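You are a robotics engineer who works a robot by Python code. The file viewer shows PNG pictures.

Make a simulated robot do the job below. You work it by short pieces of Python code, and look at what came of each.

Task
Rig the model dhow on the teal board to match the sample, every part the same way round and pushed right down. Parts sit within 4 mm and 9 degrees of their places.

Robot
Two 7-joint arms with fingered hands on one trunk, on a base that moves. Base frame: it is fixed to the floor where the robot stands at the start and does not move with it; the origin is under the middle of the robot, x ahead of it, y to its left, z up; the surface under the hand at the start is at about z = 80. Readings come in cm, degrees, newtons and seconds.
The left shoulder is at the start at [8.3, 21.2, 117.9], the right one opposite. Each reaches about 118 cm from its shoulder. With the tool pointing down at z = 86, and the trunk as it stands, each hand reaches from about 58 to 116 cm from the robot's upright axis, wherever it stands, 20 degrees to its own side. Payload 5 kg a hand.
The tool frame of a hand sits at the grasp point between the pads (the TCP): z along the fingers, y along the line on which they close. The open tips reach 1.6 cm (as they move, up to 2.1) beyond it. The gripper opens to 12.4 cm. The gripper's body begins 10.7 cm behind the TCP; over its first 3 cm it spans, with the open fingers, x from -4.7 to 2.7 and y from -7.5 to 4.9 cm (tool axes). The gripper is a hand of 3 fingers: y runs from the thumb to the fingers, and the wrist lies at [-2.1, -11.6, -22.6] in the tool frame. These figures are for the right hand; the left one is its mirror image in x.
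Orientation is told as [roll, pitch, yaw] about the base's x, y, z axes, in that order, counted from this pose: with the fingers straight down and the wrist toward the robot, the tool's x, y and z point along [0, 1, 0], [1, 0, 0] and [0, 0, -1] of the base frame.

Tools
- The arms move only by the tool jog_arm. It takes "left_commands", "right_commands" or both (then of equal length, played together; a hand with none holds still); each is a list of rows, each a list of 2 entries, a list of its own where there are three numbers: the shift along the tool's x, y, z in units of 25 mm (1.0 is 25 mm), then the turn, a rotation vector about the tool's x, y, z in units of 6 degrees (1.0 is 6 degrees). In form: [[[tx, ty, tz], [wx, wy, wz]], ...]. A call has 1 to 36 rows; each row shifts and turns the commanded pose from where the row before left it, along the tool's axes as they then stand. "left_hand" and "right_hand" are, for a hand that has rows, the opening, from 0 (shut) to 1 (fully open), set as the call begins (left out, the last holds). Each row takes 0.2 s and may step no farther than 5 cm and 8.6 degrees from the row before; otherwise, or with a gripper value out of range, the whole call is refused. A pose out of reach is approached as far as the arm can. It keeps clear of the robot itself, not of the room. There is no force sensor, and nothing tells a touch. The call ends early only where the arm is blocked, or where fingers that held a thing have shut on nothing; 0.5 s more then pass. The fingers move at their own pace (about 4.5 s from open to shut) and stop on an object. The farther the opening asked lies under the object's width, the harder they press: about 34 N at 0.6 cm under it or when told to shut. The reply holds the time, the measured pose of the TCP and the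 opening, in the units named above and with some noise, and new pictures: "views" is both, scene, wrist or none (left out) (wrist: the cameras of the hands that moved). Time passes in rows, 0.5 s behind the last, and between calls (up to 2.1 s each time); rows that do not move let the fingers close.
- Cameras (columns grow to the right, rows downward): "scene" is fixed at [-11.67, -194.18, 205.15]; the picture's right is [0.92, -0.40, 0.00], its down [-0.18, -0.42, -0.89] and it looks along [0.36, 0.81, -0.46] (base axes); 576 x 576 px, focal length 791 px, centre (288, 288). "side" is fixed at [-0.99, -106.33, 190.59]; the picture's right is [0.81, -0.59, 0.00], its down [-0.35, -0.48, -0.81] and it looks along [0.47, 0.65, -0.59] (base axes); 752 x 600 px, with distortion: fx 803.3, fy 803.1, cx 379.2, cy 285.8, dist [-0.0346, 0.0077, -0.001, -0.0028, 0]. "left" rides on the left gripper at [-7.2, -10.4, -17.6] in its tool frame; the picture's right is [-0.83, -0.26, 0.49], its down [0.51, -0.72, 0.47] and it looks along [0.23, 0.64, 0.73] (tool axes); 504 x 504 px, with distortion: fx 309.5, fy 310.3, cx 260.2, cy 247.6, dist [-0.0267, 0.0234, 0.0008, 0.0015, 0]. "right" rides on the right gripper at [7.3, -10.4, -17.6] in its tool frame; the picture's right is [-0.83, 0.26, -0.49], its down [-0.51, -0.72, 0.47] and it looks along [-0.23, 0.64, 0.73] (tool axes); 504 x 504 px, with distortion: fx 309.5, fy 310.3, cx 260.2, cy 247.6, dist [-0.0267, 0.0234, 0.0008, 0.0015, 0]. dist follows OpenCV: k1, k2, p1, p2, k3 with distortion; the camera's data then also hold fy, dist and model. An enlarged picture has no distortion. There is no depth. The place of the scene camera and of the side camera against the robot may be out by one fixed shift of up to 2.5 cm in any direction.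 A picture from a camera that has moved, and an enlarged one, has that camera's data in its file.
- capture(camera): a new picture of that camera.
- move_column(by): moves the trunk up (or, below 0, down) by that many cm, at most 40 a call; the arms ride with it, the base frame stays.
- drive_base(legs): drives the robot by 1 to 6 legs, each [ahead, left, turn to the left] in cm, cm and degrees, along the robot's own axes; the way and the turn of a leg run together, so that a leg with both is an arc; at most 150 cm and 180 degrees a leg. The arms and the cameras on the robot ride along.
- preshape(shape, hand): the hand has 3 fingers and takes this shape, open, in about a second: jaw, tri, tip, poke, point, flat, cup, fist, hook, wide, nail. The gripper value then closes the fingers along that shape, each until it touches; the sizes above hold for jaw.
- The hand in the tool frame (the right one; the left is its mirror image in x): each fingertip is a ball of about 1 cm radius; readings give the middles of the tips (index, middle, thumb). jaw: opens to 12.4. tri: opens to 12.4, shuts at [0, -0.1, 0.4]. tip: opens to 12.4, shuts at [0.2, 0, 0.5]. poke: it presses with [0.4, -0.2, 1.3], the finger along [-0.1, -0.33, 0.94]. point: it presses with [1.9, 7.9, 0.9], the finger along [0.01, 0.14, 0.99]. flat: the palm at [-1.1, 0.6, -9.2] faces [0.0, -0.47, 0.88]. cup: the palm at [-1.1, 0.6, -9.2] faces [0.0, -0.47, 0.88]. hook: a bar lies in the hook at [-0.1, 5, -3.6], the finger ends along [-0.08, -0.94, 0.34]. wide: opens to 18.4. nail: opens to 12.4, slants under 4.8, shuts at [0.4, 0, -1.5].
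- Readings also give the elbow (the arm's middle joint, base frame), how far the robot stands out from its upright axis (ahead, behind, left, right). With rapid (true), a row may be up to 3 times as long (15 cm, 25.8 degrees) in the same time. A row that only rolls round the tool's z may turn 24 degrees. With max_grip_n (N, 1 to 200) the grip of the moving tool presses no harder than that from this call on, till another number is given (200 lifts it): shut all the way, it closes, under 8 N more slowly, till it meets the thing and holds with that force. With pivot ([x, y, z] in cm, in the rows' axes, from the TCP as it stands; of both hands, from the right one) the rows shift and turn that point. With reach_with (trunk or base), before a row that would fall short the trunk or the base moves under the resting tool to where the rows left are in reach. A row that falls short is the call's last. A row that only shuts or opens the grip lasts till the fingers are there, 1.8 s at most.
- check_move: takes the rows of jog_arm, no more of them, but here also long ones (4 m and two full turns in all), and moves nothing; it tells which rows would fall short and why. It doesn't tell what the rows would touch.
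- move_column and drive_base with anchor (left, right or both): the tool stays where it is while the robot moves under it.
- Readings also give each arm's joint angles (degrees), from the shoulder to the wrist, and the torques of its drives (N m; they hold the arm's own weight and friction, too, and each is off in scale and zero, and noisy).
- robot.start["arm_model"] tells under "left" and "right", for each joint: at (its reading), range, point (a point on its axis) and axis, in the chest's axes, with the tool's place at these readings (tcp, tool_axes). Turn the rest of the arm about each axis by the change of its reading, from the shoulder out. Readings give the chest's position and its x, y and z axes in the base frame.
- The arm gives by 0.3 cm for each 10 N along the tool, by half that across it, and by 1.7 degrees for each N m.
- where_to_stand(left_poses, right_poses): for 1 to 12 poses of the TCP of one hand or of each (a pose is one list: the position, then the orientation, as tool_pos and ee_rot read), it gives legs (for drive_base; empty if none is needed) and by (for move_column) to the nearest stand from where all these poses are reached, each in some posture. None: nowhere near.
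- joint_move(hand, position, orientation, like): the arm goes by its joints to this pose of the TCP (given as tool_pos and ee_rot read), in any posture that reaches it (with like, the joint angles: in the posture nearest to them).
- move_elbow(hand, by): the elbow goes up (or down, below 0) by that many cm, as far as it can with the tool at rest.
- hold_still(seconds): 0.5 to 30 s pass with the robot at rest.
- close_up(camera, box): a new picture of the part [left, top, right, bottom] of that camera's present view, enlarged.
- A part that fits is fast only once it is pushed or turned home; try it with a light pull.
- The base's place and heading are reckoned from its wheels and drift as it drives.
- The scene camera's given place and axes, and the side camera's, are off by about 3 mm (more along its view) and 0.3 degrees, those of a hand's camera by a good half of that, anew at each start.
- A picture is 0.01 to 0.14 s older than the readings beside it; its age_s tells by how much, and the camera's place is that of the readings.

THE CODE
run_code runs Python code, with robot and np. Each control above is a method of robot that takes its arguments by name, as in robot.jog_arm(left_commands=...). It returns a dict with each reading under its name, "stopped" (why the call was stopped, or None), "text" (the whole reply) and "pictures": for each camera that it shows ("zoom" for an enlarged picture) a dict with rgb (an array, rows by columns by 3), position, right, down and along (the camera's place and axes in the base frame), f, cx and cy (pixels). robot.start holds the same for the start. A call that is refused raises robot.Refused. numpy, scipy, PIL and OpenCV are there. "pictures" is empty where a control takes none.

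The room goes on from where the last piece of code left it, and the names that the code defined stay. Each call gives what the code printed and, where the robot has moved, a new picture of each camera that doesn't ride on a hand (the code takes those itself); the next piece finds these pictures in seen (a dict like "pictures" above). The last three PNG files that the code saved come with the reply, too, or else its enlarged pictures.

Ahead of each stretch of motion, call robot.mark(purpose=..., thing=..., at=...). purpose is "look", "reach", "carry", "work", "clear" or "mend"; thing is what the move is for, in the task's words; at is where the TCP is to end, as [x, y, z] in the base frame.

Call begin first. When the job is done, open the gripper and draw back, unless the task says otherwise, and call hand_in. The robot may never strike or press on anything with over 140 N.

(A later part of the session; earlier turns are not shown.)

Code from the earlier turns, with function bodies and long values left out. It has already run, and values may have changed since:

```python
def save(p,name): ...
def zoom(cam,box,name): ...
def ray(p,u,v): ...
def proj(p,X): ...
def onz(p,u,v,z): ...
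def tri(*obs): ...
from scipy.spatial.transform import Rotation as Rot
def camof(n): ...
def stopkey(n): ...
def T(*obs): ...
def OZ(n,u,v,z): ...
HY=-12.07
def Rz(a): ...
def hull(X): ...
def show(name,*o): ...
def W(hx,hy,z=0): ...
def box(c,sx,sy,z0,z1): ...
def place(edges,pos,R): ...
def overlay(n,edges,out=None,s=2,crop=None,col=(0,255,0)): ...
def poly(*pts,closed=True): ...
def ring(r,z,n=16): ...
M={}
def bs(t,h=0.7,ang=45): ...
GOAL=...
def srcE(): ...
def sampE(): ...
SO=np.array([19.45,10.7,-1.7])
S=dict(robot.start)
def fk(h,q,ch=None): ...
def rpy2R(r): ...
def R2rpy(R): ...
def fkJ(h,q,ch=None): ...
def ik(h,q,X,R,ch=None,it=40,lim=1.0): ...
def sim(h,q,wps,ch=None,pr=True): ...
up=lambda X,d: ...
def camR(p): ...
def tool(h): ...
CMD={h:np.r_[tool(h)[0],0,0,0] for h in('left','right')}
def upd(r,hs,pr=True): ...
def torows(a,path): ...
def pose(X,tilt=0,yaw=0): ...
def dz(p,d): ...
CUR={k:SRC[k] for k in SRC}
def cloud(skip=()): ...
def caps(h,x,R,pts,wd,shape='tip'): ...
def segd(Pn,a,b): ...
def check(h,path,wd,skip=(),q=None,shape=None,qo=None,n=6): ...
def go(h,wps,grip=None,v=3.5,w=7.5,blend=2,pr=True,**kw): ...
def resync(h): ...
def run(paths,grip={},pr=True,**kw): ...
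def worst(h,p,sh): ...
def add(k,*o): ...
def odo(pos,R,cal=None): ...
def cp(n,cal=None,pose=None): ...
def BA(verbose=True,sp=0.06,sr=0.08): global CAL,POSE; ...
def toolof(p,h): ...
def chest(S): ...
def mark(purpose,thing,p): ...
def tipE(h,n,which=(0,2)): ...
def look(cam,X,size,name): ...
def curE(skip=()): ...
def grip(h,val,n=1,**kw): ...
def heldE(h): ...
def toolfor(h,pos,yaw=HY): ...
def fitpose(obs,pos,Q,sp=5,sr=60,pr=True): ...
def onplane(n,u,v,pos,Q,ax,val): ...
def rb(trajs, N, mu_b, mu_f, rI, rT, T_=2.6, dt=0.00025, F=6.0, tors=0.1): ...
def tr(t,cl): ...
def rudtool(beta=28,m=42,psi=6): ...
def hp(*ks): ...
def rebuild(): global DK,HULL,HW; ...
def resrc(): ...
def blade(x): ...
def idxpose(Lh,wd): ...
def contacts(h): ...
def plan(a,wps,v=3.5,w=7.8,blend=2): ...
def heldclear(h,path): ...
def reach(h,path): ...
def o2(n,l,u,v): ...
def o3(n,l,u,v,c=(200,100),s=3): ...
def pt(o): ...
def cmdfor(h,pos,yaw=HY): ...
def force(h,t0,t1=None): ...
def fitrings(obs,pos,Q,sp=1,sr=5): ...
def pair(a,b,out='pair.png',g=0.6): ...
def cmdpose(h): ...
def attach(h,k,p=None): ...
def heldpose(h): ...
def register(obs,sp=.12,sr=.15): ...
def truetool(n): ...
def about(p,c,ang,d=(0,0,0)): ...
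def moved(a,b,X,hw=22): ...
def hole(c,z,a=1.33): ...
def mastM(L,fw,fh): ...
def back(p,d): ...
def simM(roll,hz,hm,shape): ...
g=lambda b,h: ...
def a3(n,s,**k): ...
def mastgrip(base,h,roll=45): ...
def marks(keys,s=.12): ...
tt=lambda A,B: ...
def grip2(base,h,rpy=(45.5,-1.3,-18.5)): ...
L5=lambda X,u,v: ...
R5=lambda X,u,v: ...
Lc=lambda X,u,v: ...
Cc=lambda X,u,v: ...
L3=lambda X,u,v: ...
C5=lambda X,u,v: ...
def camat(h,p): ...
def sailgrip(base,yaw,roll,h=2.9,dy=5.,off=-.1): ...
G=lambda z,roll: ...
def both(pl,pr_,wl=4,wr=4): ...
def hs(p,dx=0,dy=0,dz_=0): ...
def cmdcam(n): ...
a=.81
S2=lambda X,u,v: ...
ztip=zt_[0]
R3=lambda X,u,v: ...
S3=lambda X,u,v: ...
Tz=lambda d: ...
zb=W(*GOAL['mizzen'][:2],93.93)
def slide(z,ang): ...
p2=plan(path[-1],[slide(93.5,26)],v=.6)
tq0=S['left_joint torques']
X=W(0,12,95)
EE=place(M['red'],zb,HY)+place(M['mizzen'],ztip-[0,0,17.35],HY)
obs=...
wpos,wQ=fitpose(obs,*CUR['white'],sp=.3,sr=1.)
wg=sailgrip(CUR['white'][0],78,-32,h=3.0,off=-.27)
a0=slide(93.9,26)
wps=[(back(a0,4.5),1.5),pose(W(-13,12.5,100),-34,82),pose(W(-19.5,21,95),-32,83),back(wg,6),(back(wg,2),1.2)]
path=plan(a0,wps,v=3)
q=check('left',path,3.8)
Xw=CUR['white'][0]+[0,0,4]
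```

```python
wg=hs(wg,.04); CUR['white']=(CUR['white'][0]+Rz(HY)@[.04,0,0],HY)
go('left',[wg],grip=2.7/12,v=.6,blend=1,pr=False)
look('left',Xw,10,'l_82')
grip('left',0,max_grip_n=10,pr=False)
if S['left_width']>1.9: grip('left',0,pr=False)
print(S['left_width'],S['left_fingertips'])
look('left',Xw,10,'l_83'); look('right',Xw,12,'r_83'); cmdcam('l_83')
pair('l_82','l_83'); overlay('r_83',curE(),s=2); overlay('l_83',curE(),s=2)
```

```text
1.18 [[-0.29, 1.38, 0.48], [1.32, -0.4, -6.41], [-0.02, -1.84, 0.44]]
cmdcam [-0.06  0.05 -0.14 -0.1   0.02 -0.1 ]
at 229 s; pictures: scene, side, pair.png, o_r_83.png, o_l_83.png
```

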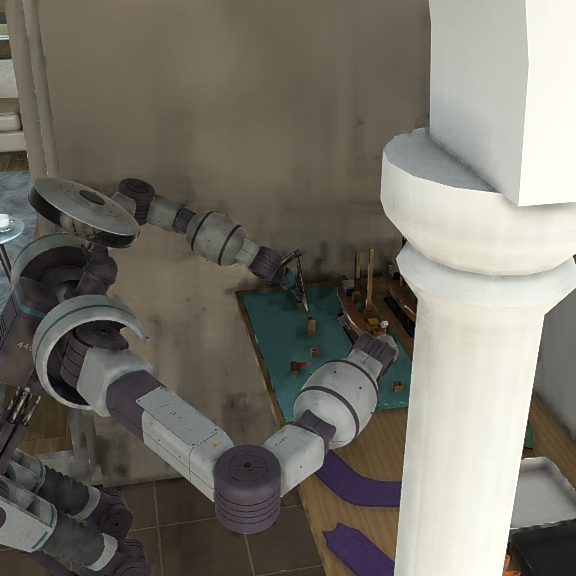

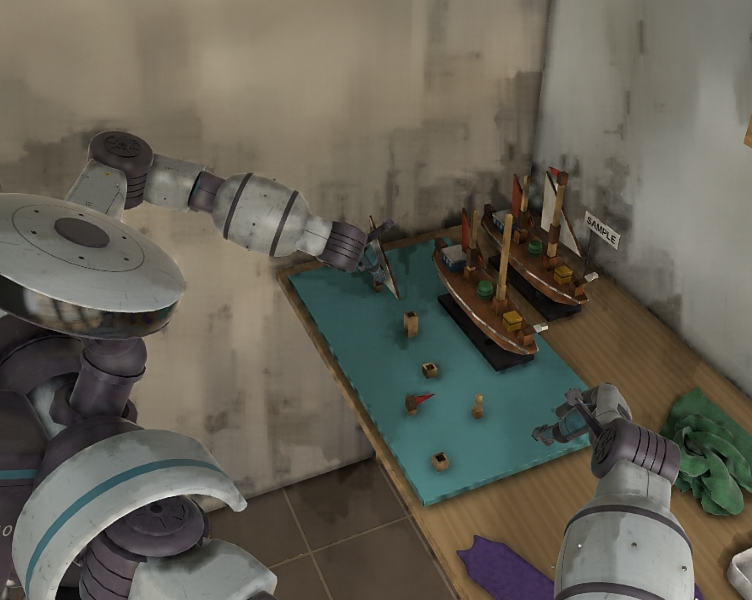

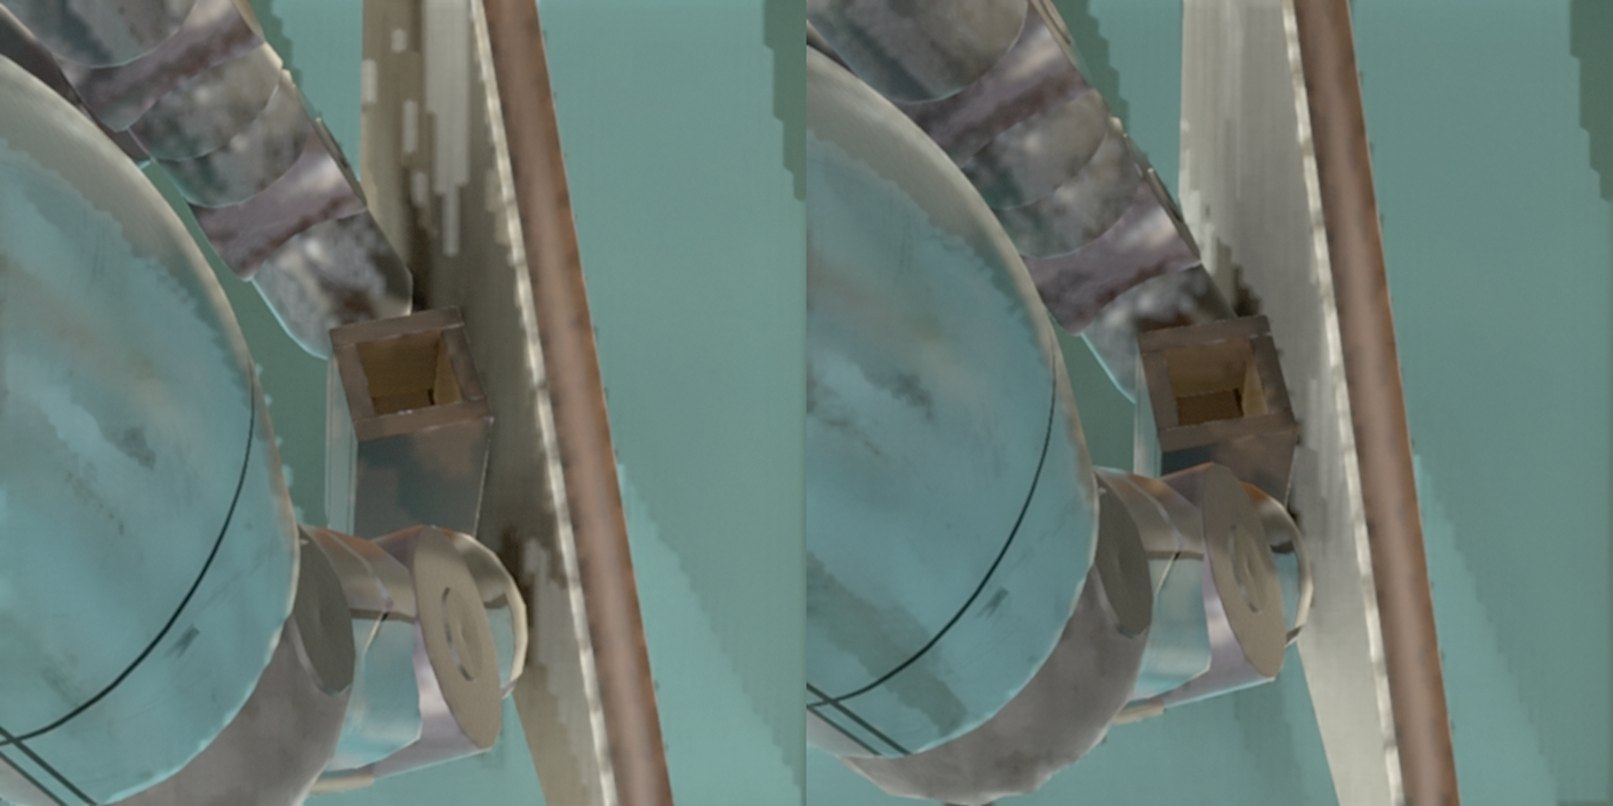

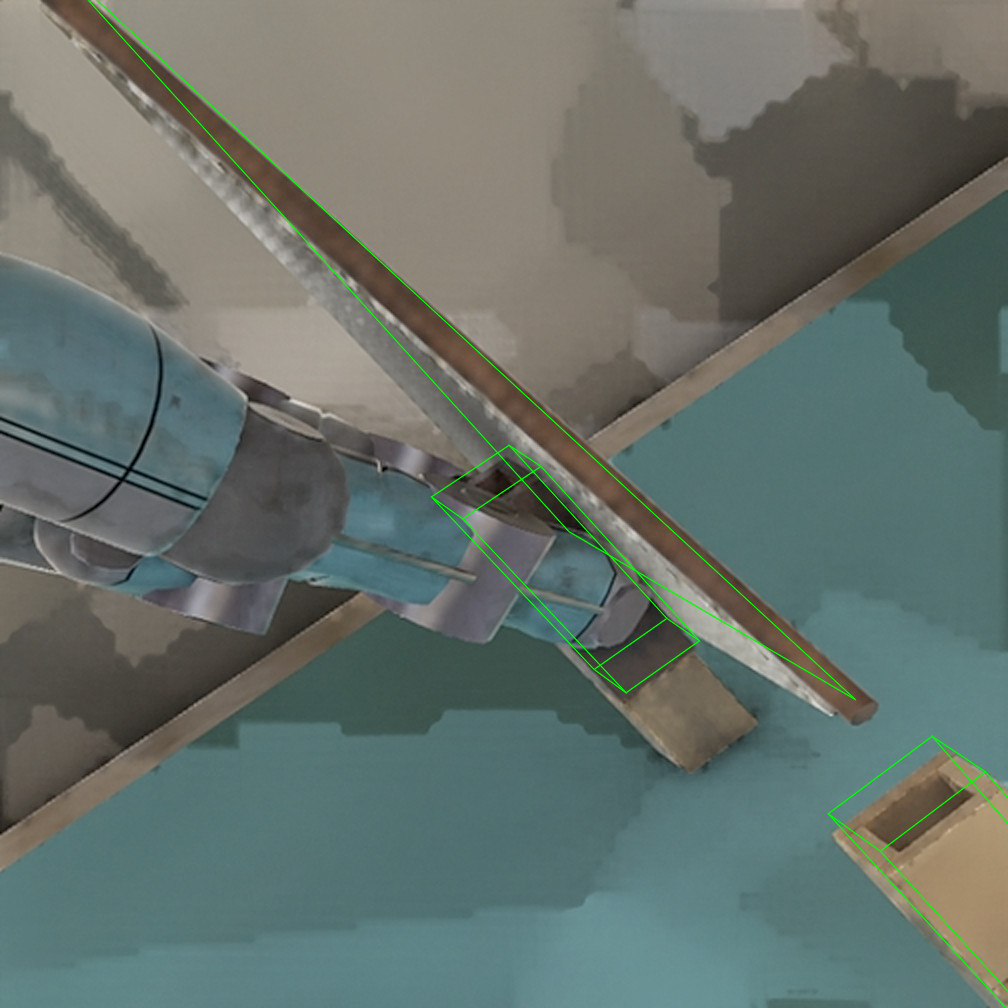

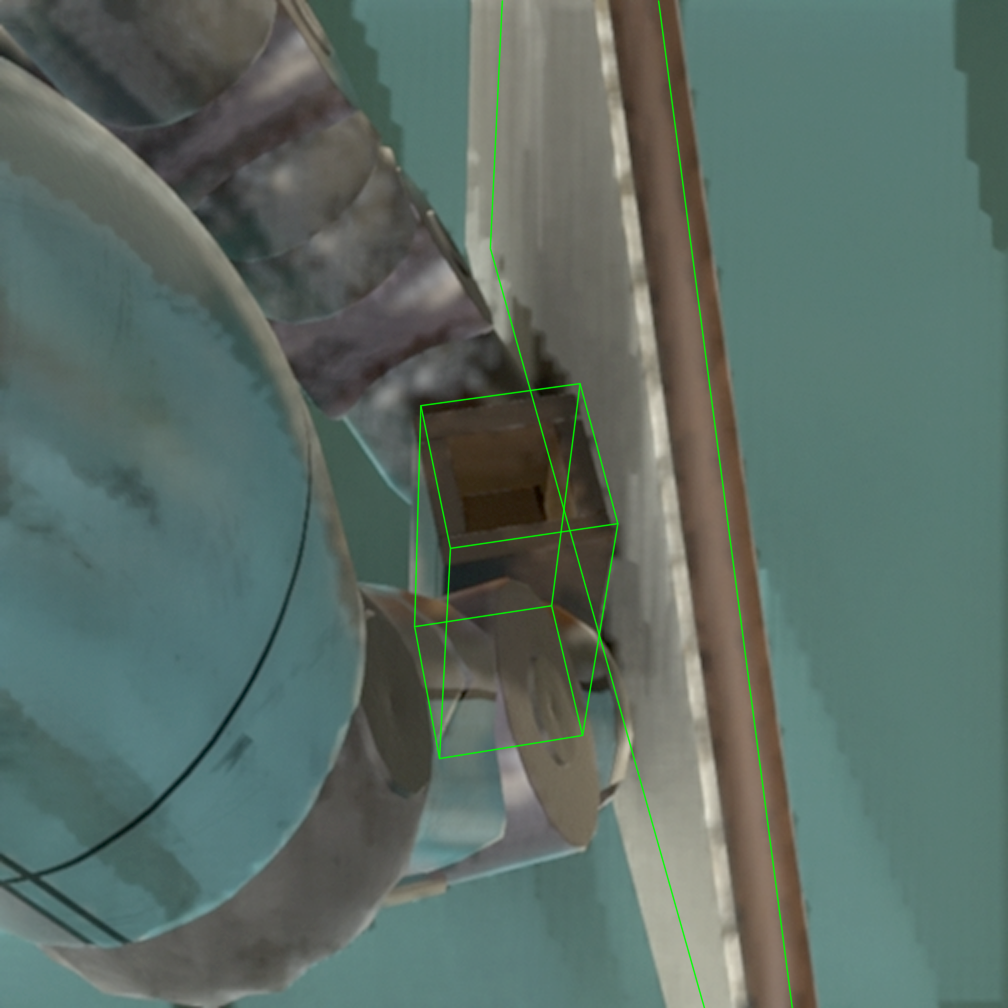

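```python
mtip,e=T(('l_73b',)+o2(0,0,450,293)[2:],('r_77',)+R3(0,813,104)[2:],('s_81',501,106)); print(hull(mtip),e)
attach('left','white',(CUR['white'][0]+Rz(HY)@[0,-.05,-.05],HY+1.2))
hov=toolfor('left',mtip+[0,0,1.2]); print(hov)
wps=[(dz(wg,4),.8),(dz(wg,7),2),pose(W(-14,20,107),-32,83),pose(W(-6,3,119.5),-32,82),dz(hov,1.5),(hov,.8)]
path=plan(CMD['left'],wps,v=3); check('left',path,1.5,skip=['white']); heldclear('left',path); assert reach('left',path)
mark('carry','white sail',toolfor('left',W(*GOAL['white'])))
run({'left':path})
X=mtip+[0,0,2]
look('left',X,10,'l_84'); look('right',X,5,'r_84'); look('side',X,5,'s_84')
EE=heldE('left')+place(M['main'],mtip-[0,0,23.4],HY)
overlay('l_84',EE,s=2); overlay('r_84',EE,s=3,crop=(80,50,430,450)); overlay('s_84',EE,s=3,crop=(200,80,550,440))
```

```text
[  0.02   0.1  113.27] [0.02, 0.06, 0.05]
held [ 1.19 -0.17  3.08] at hull [-14.81  26.96  83.55] tilt [-0.   0.   1.2]
[ 92.28 -15.05 117.71 -32.     0.    81.8 ]
rows 25 ikerr 0.01 q [ 144   25 -102   83   64 -100  145] elb [ 50.  10. 134.] [('main', (3.3, 'thumb', 24)), ('table', (3.7, 'thumb', 0)), ('wall', (7.0, 'elbow', 6)), ('mizzen', (10.0, 'idx', 16)), ('hull', (11.3, 'thumb', 5)), ('rholder', (11.7, 'thumb0', 0))]
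held clear [('main', (1.3, 24)), ('rholder', (7.0, 0)), ('mizzen', (8.5, 16)), ('hull', (9.6, 6))]
every row is in reach
left stopped None t 234.2 cmd [ 92.28 -15.05 117.71 -32.     0.    81.8 ] 
  cam-tool [ 92.47 -14.89 117.79] [-31.87  -0.15  82.19] read [92.32, -14.61, 117.68] [-32.0, 0.0, 81.9] 
  w 1.11 tips [[-0.29, 1.38, 0.48], [1.25, -0.33, -7.07], [-0.1, -1.81, 0.38]] 
  q [143.5, 24.8, -101.9, 82.7, 63.5, -99.9, 144.5] tq [44.19, -0.69, 18.18, -7.1, -1.49, 0.16, -0.15] elbow [49.78, 10.48, 134.11] hy 16.3 chest [5.97, -27.17, 118.9]
at 234 s; pictures: scene, side, o_l_84.png, o_r_84.png, o_s_84.png
```

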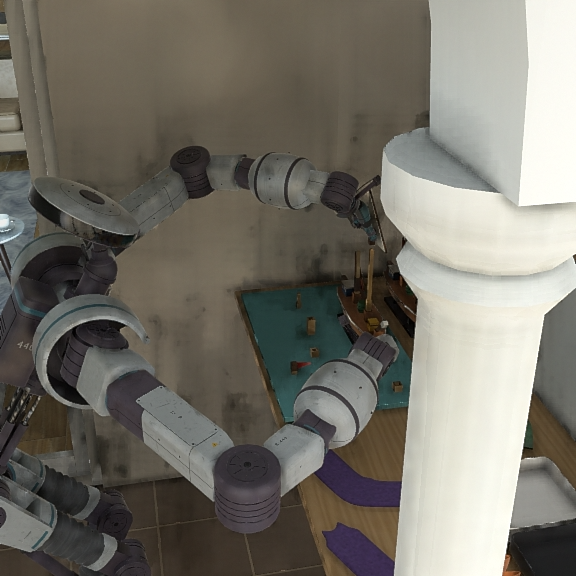

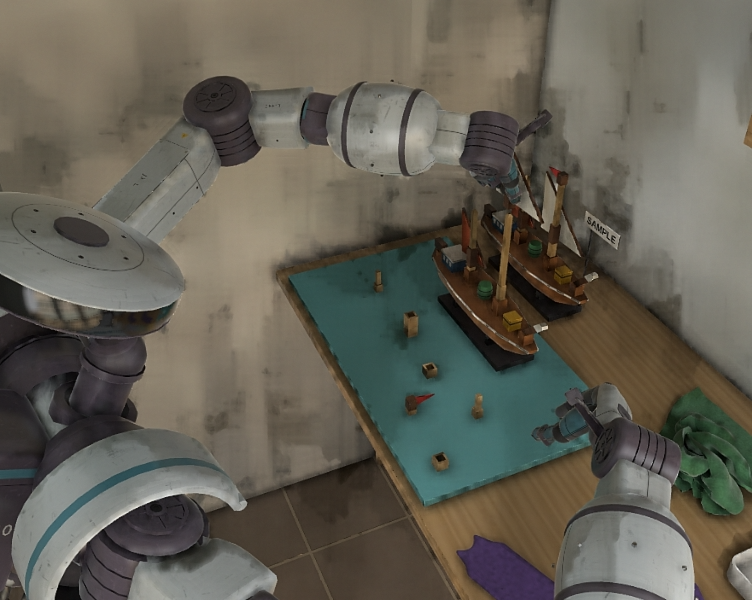

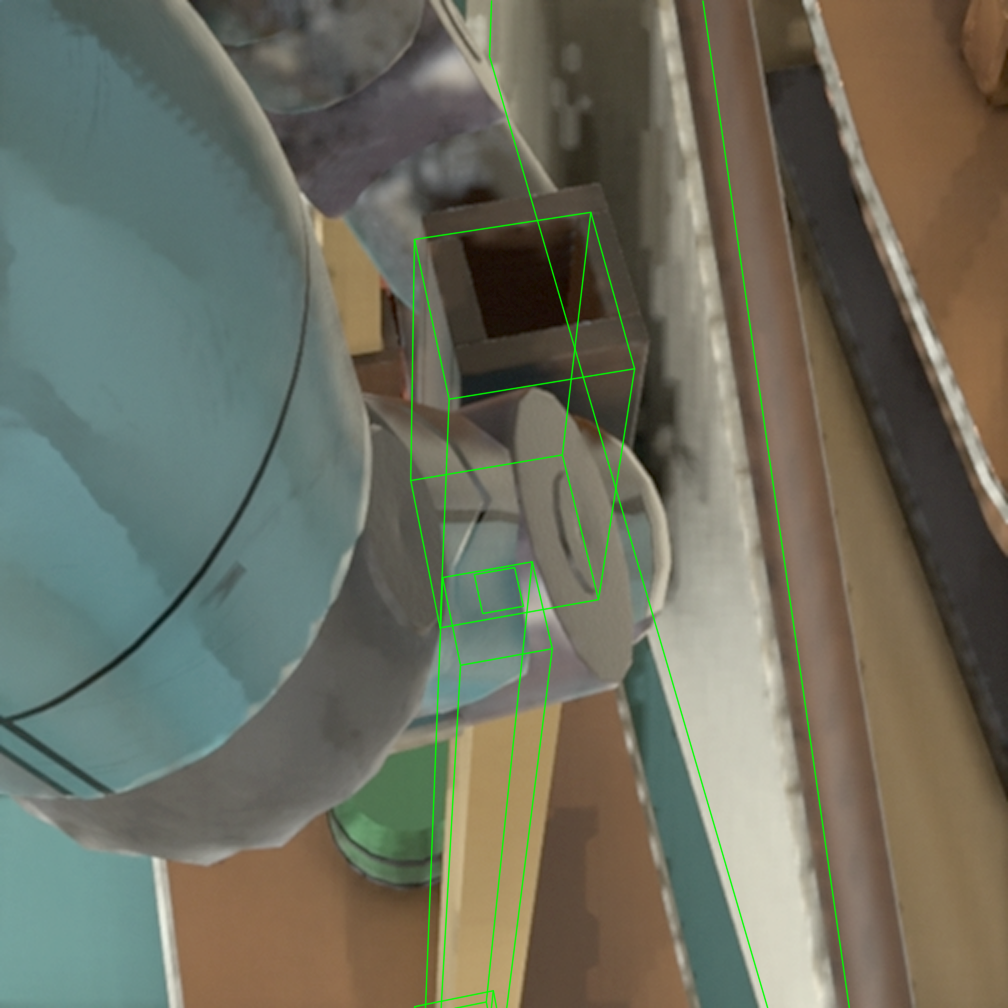

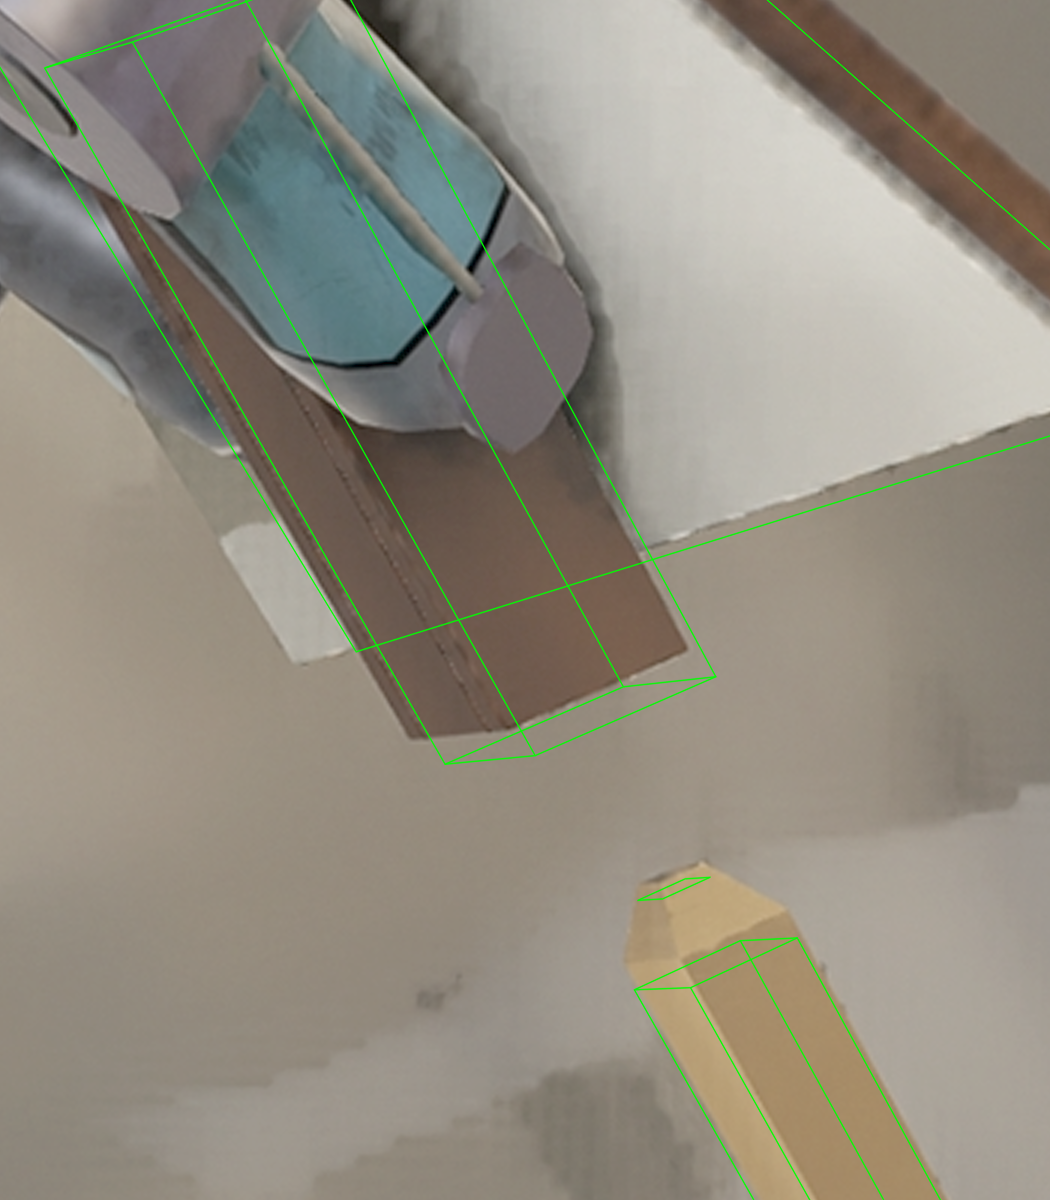

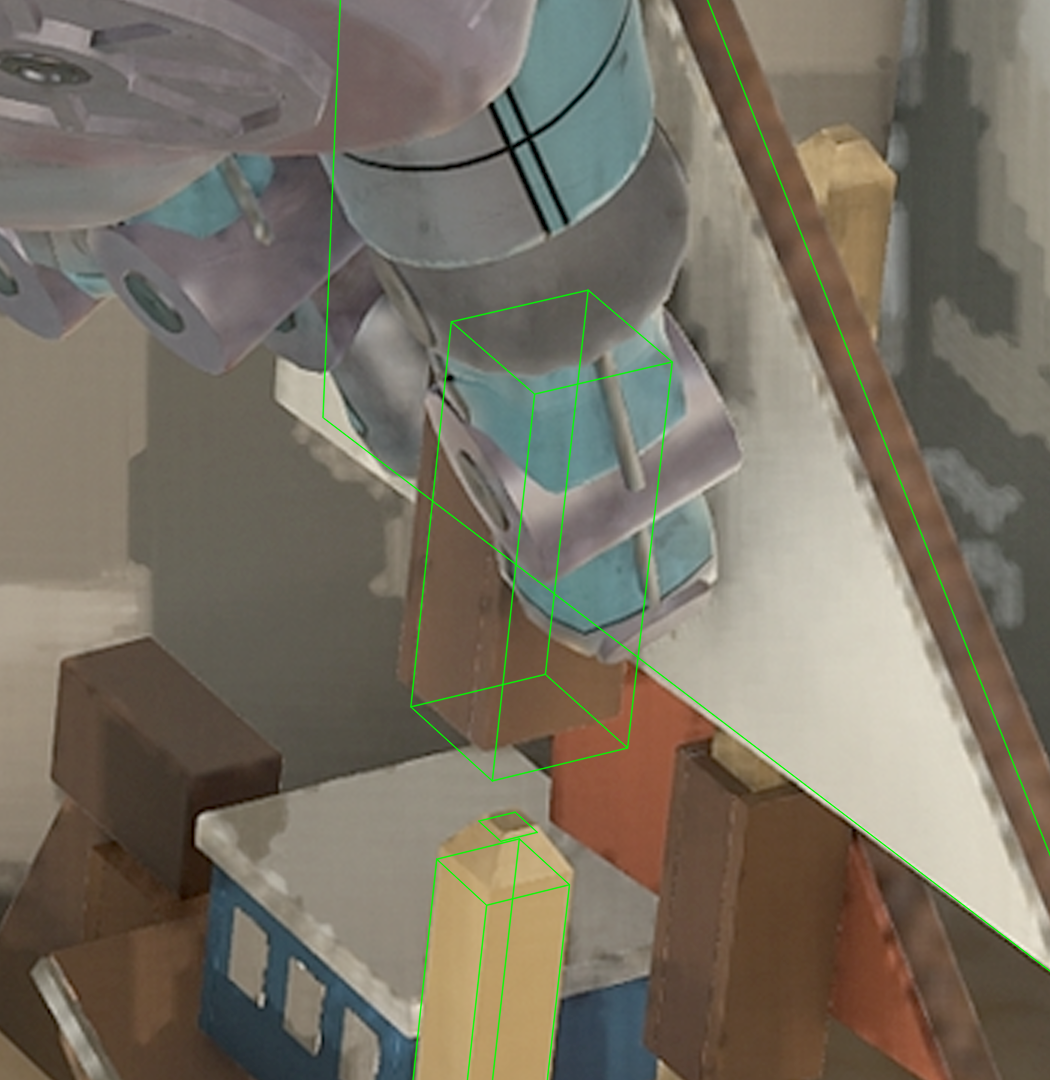

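```python
R3=lambda X,u,v:o3('r_84',X,u,v,(80,50),3); S3=lambda X,u,v:o3('s_84',X,u,v,(200,80),3)
print('tip side',proj(cp('s_84'),mtip),S3(0,509,823)[2:])
mt=mtip+[0,0,.03]
register([R3(mt,672,873)]*6)
oo=[R3((-a,a,0),412,740),R3((-a,-a,0),508,731),R3((a,-a,0),689,650),S3((-a,a,0),398,680),S3((-a,-a,0),484,751),S3((a,-a,0),620,716)]
ol=[o2('l_84',(-a,a,4.55),424,214),o2('l_84',(a,a,4.55),600,184),o2('l_84',(-a,-a,4.55),460,374),o2('l_84',(a,-a,4.55),646,340)]
p2,Q2=fitpose(oo*2,*heldpose('left'),sp=.4,sr=2); print(hull(p2))
p1,Q1=fitpose(ol+oo*2,*heldpose('left'),sp=.4,sr=2); print(hull(p1),hull(mt))
```

```text
tip side [368.84 355.07] (369.33333333333337, 354.0)
reg [-0.02  0.01 -0.03 -0.03  0.03  0.03] [0.1 0.1 0.1 0.1 0.1 0.1]
shift [0.1  0.35 0.12] turn [ 0.13 -0.2   1.3 ] sd [0.04 0.05 0.02 0.94 1.1  1.21] px [2.1 1.8 0.7 1.1 2.  2.8 2.1 1.8 0.7 1.1 2.  2.8]
[  0.05   0.47 114.59]
shift [0.08 0.31 0.13] turn [1.98 0.91 1.27] sd [0.04 0.04 0.02 0.54 0.49 0.76] px [1.5 1.5 1.  0.8 3.7 2.2 1.7 0.6 1.9 3.5 3.7 2.2 1.7 0.6 1.9 3.5]
[  0.04   0.41 114.61] [  0.02   0.1  113.3 ]
at 234 s; pictures: none, as the robot has not moved
```

```python
Qm=Rot.from_matrix(np.array([Q1,Q2,Q2])).mean().as_matrix(); pm=(p1+p2)/2
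attach('left','white',(pm,Qm)); contacts('left')
Tz=lambda d: toolfor('left',mt+[0,0,d])
tq0=S['left_joint torques']
go('left',[(Tz(.4),.35),(Tz(-1),.25),(Tz(-2),.4)],w=1,blend=1); print(force('left',tq0))
X=mtip
look('right',X,5,'r_85'); look('side',X,5,'s_85')
EE=heldE('left')+place(M['main'],mt-[0,0,23.4],HY)
overlay('r_85',EE,s=2); overlay('s_85',EE,s=3,crop=(200,100,550,460))
```

```text
held [1.09 0.17 2.99] at hull [  0.04   0.44 114.6 ] tilt [0.69 0.33 1.28]
tips in part frame [array([-0.23,  1.24,  2.85]), array([-5.49, -0.64,  8.43]), array([-0.3 , -1.96,  2.87])]
tool axes in part frame (cols)
 [[-0.84 -0.05  0.53]
 [-0.04  1.    0.01]
 [-0.53 -0.01 -0.85]]
left stopped None t 236.9 cmd [ 92.18 -15.32 114.42 -32.28   0.71  80.51] 
  cam-tool [ 92.49 -15.2  114.62] [-32.34   0.49  80.79] read [92.39, -14.95, 114.5] [-32.2, 0.5, 80.6] 
  w 1.11 tips [[-0.29, 1.38, 0.48], [1.25, -0.33, -7.07], [-0.1, -1.81, 0.38]] 
  q [141.6, 25.8, -102.6, 85.0, 62.2, -97.7, 146.4] tq [44.06, -0.07, 17.91, -5.31, -1.48, -0.05, -0.23] elbow [50.18, 11.74, 132.91] hy 17.6 chest [5.88, -27.23, 118.88]
[ 1.92 -0.01 -0.17]
at 237 s; pictures: scene, side, s_85.png, o_r_85.png, o_s_85.png
```

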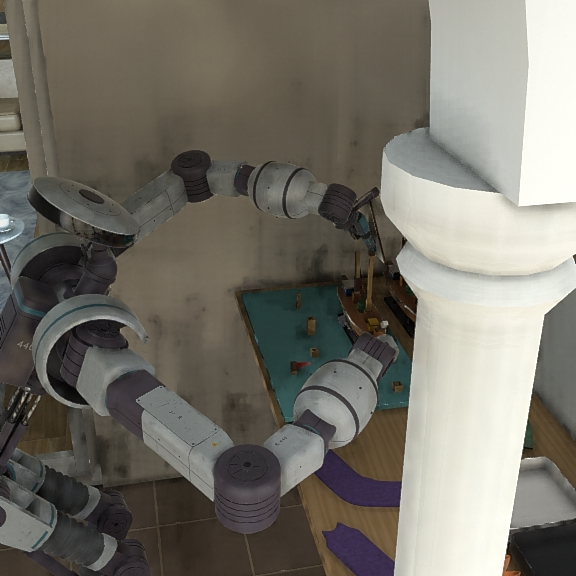

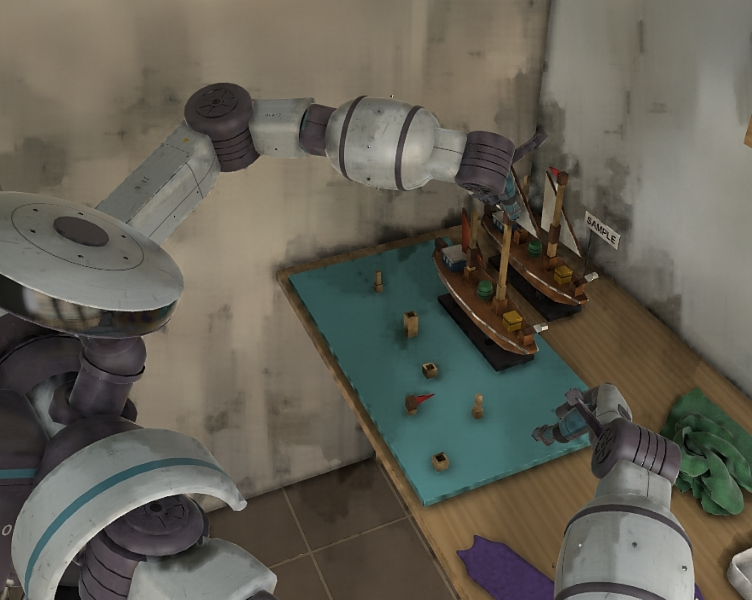

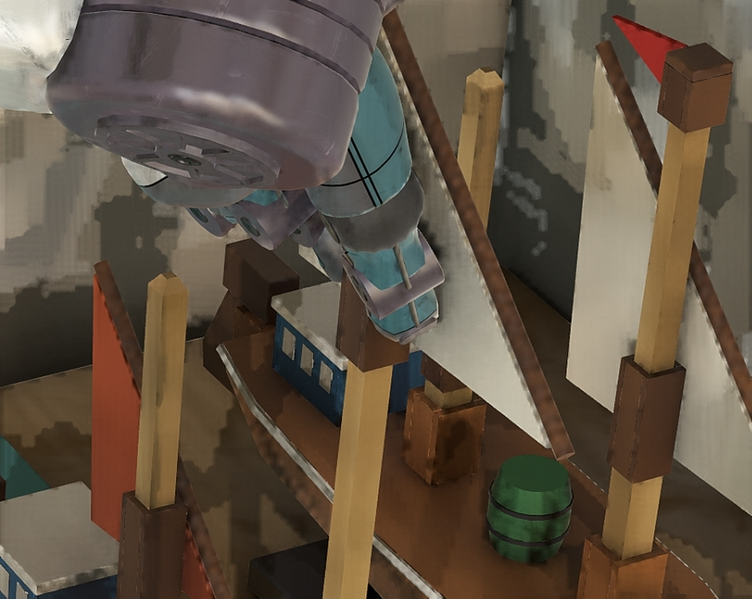

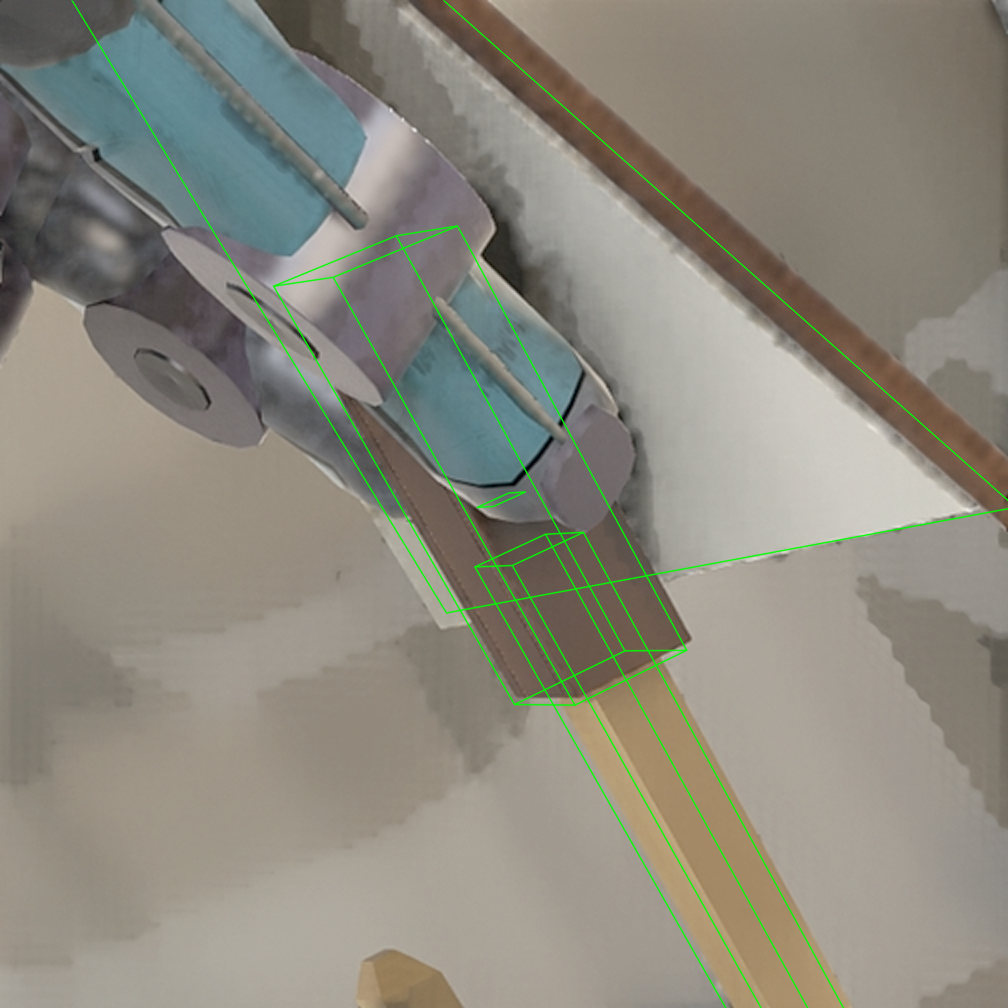

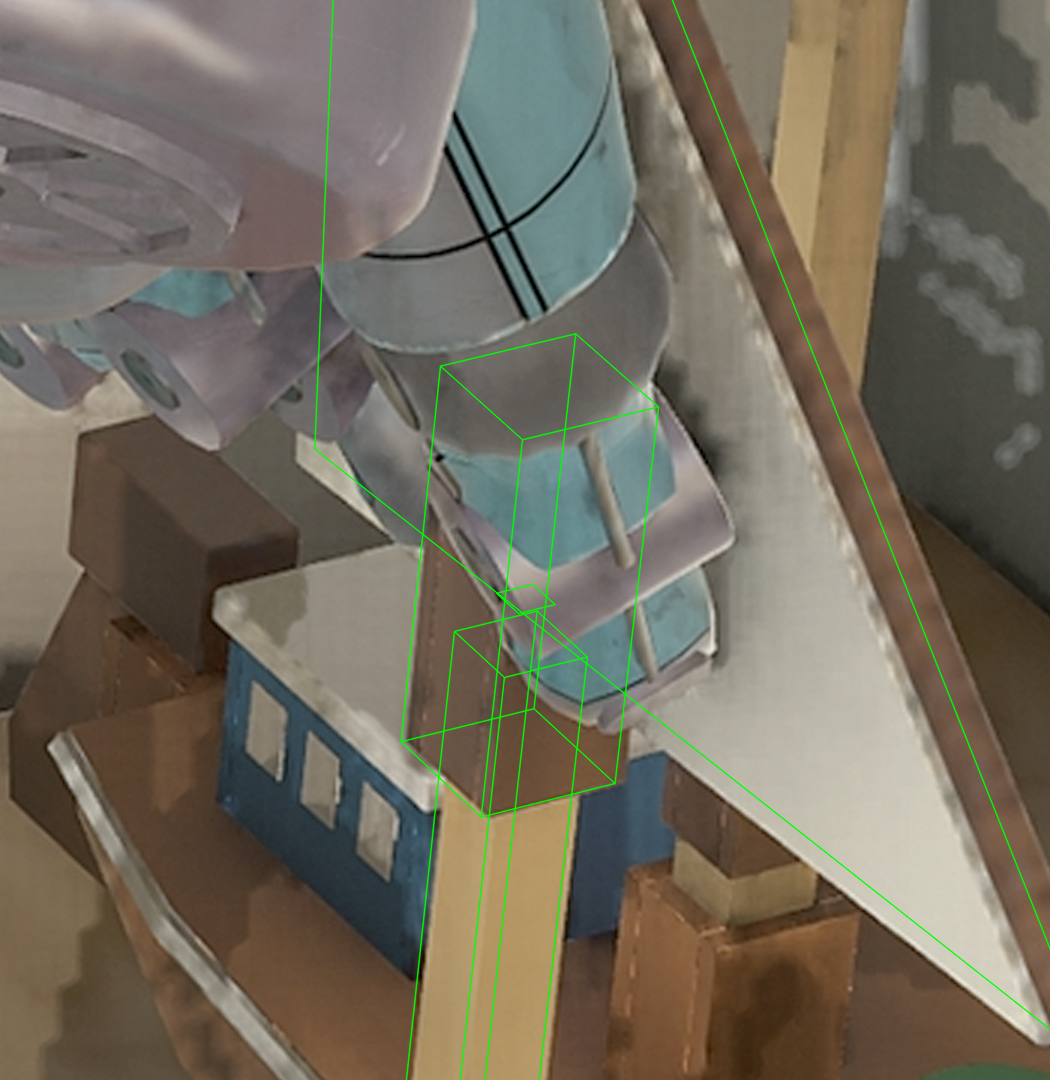

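```python
wb=W(0.0,0.09,96.85); wd=toolfor('left',wb)
path=plan(CMD['left'],[(toolfor('left',W(-.03,.1,107)),.7),(dz(wd,2),1.0),(dz(wd,.4),.5),(dz(wd,-.5),.2)],blend=1.5); check('left',path,1.5,skip=['white']); heldclear('left',path); assert reach('left',path)
mark('work','white sail',wd)
run({'left':path})
X=W(0,0,97)
look('right',X,8,'r_86'); look('side',X,8,'s_86'); look('side',W(SO[0],SO[1],95.3),8,'s_86b')
overlay('r_86',[],s=2); overlay('s_86',[],s=3,crop=(200,120,550,520)); overlay('s_86b',[],s=3,crop=(200,120,550,520))
```

```text
rows 24 ikerr 0.01 q [ 133   26 -107   88   56  -92  155] elb [ 51.  11. 126.] [('main', (0.1, 'idx', 2)), ('hull', (4.7, 'thumb', 23)), ('barrel', (5.7, 'idx', 23)), ('crate', (5.8, 'thumb', 23)), ('mizzen', (6.4, 'idx0', 13)), ('red', (6.7, 'idx', 22))]
held clear [('main', (0.2, 19)), ('red', (2.7, 23)), ('hull', (2.9, 23)), ('barrel', (3.6, 23))]
every row is in reach
left stopped None t 242.2 cmd [ 92.15 -15.33  99.46 -32.28   0.71  80.51] 
  cam-tool [ 92.2  -15.31  99.96] [-32.48   0.41  80.88] read [92.19, -15.03, 99.87] [-32.4, 0.5, 80.6] 
  w 1.11 tips [[-0.29, 1.38, 0.48], [1.25, -0.33, -7.07], [-0.1, -1.81, 0.38]] 
  q [132.8, 26.3, -106.6, 88.2, 55.5, -93.0, 154.8] tq [40.33, -1.73, 16.19, -3.42, -0.44, -0.08, -0.36] elbow [51.71, 11.72, 125.53] hy 17.9 chest [5.87, -27.21, 118.84]
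at 242 s; pictures: scene, side, o_r_86.png, o_s_86.png, o_s_86b.png
```

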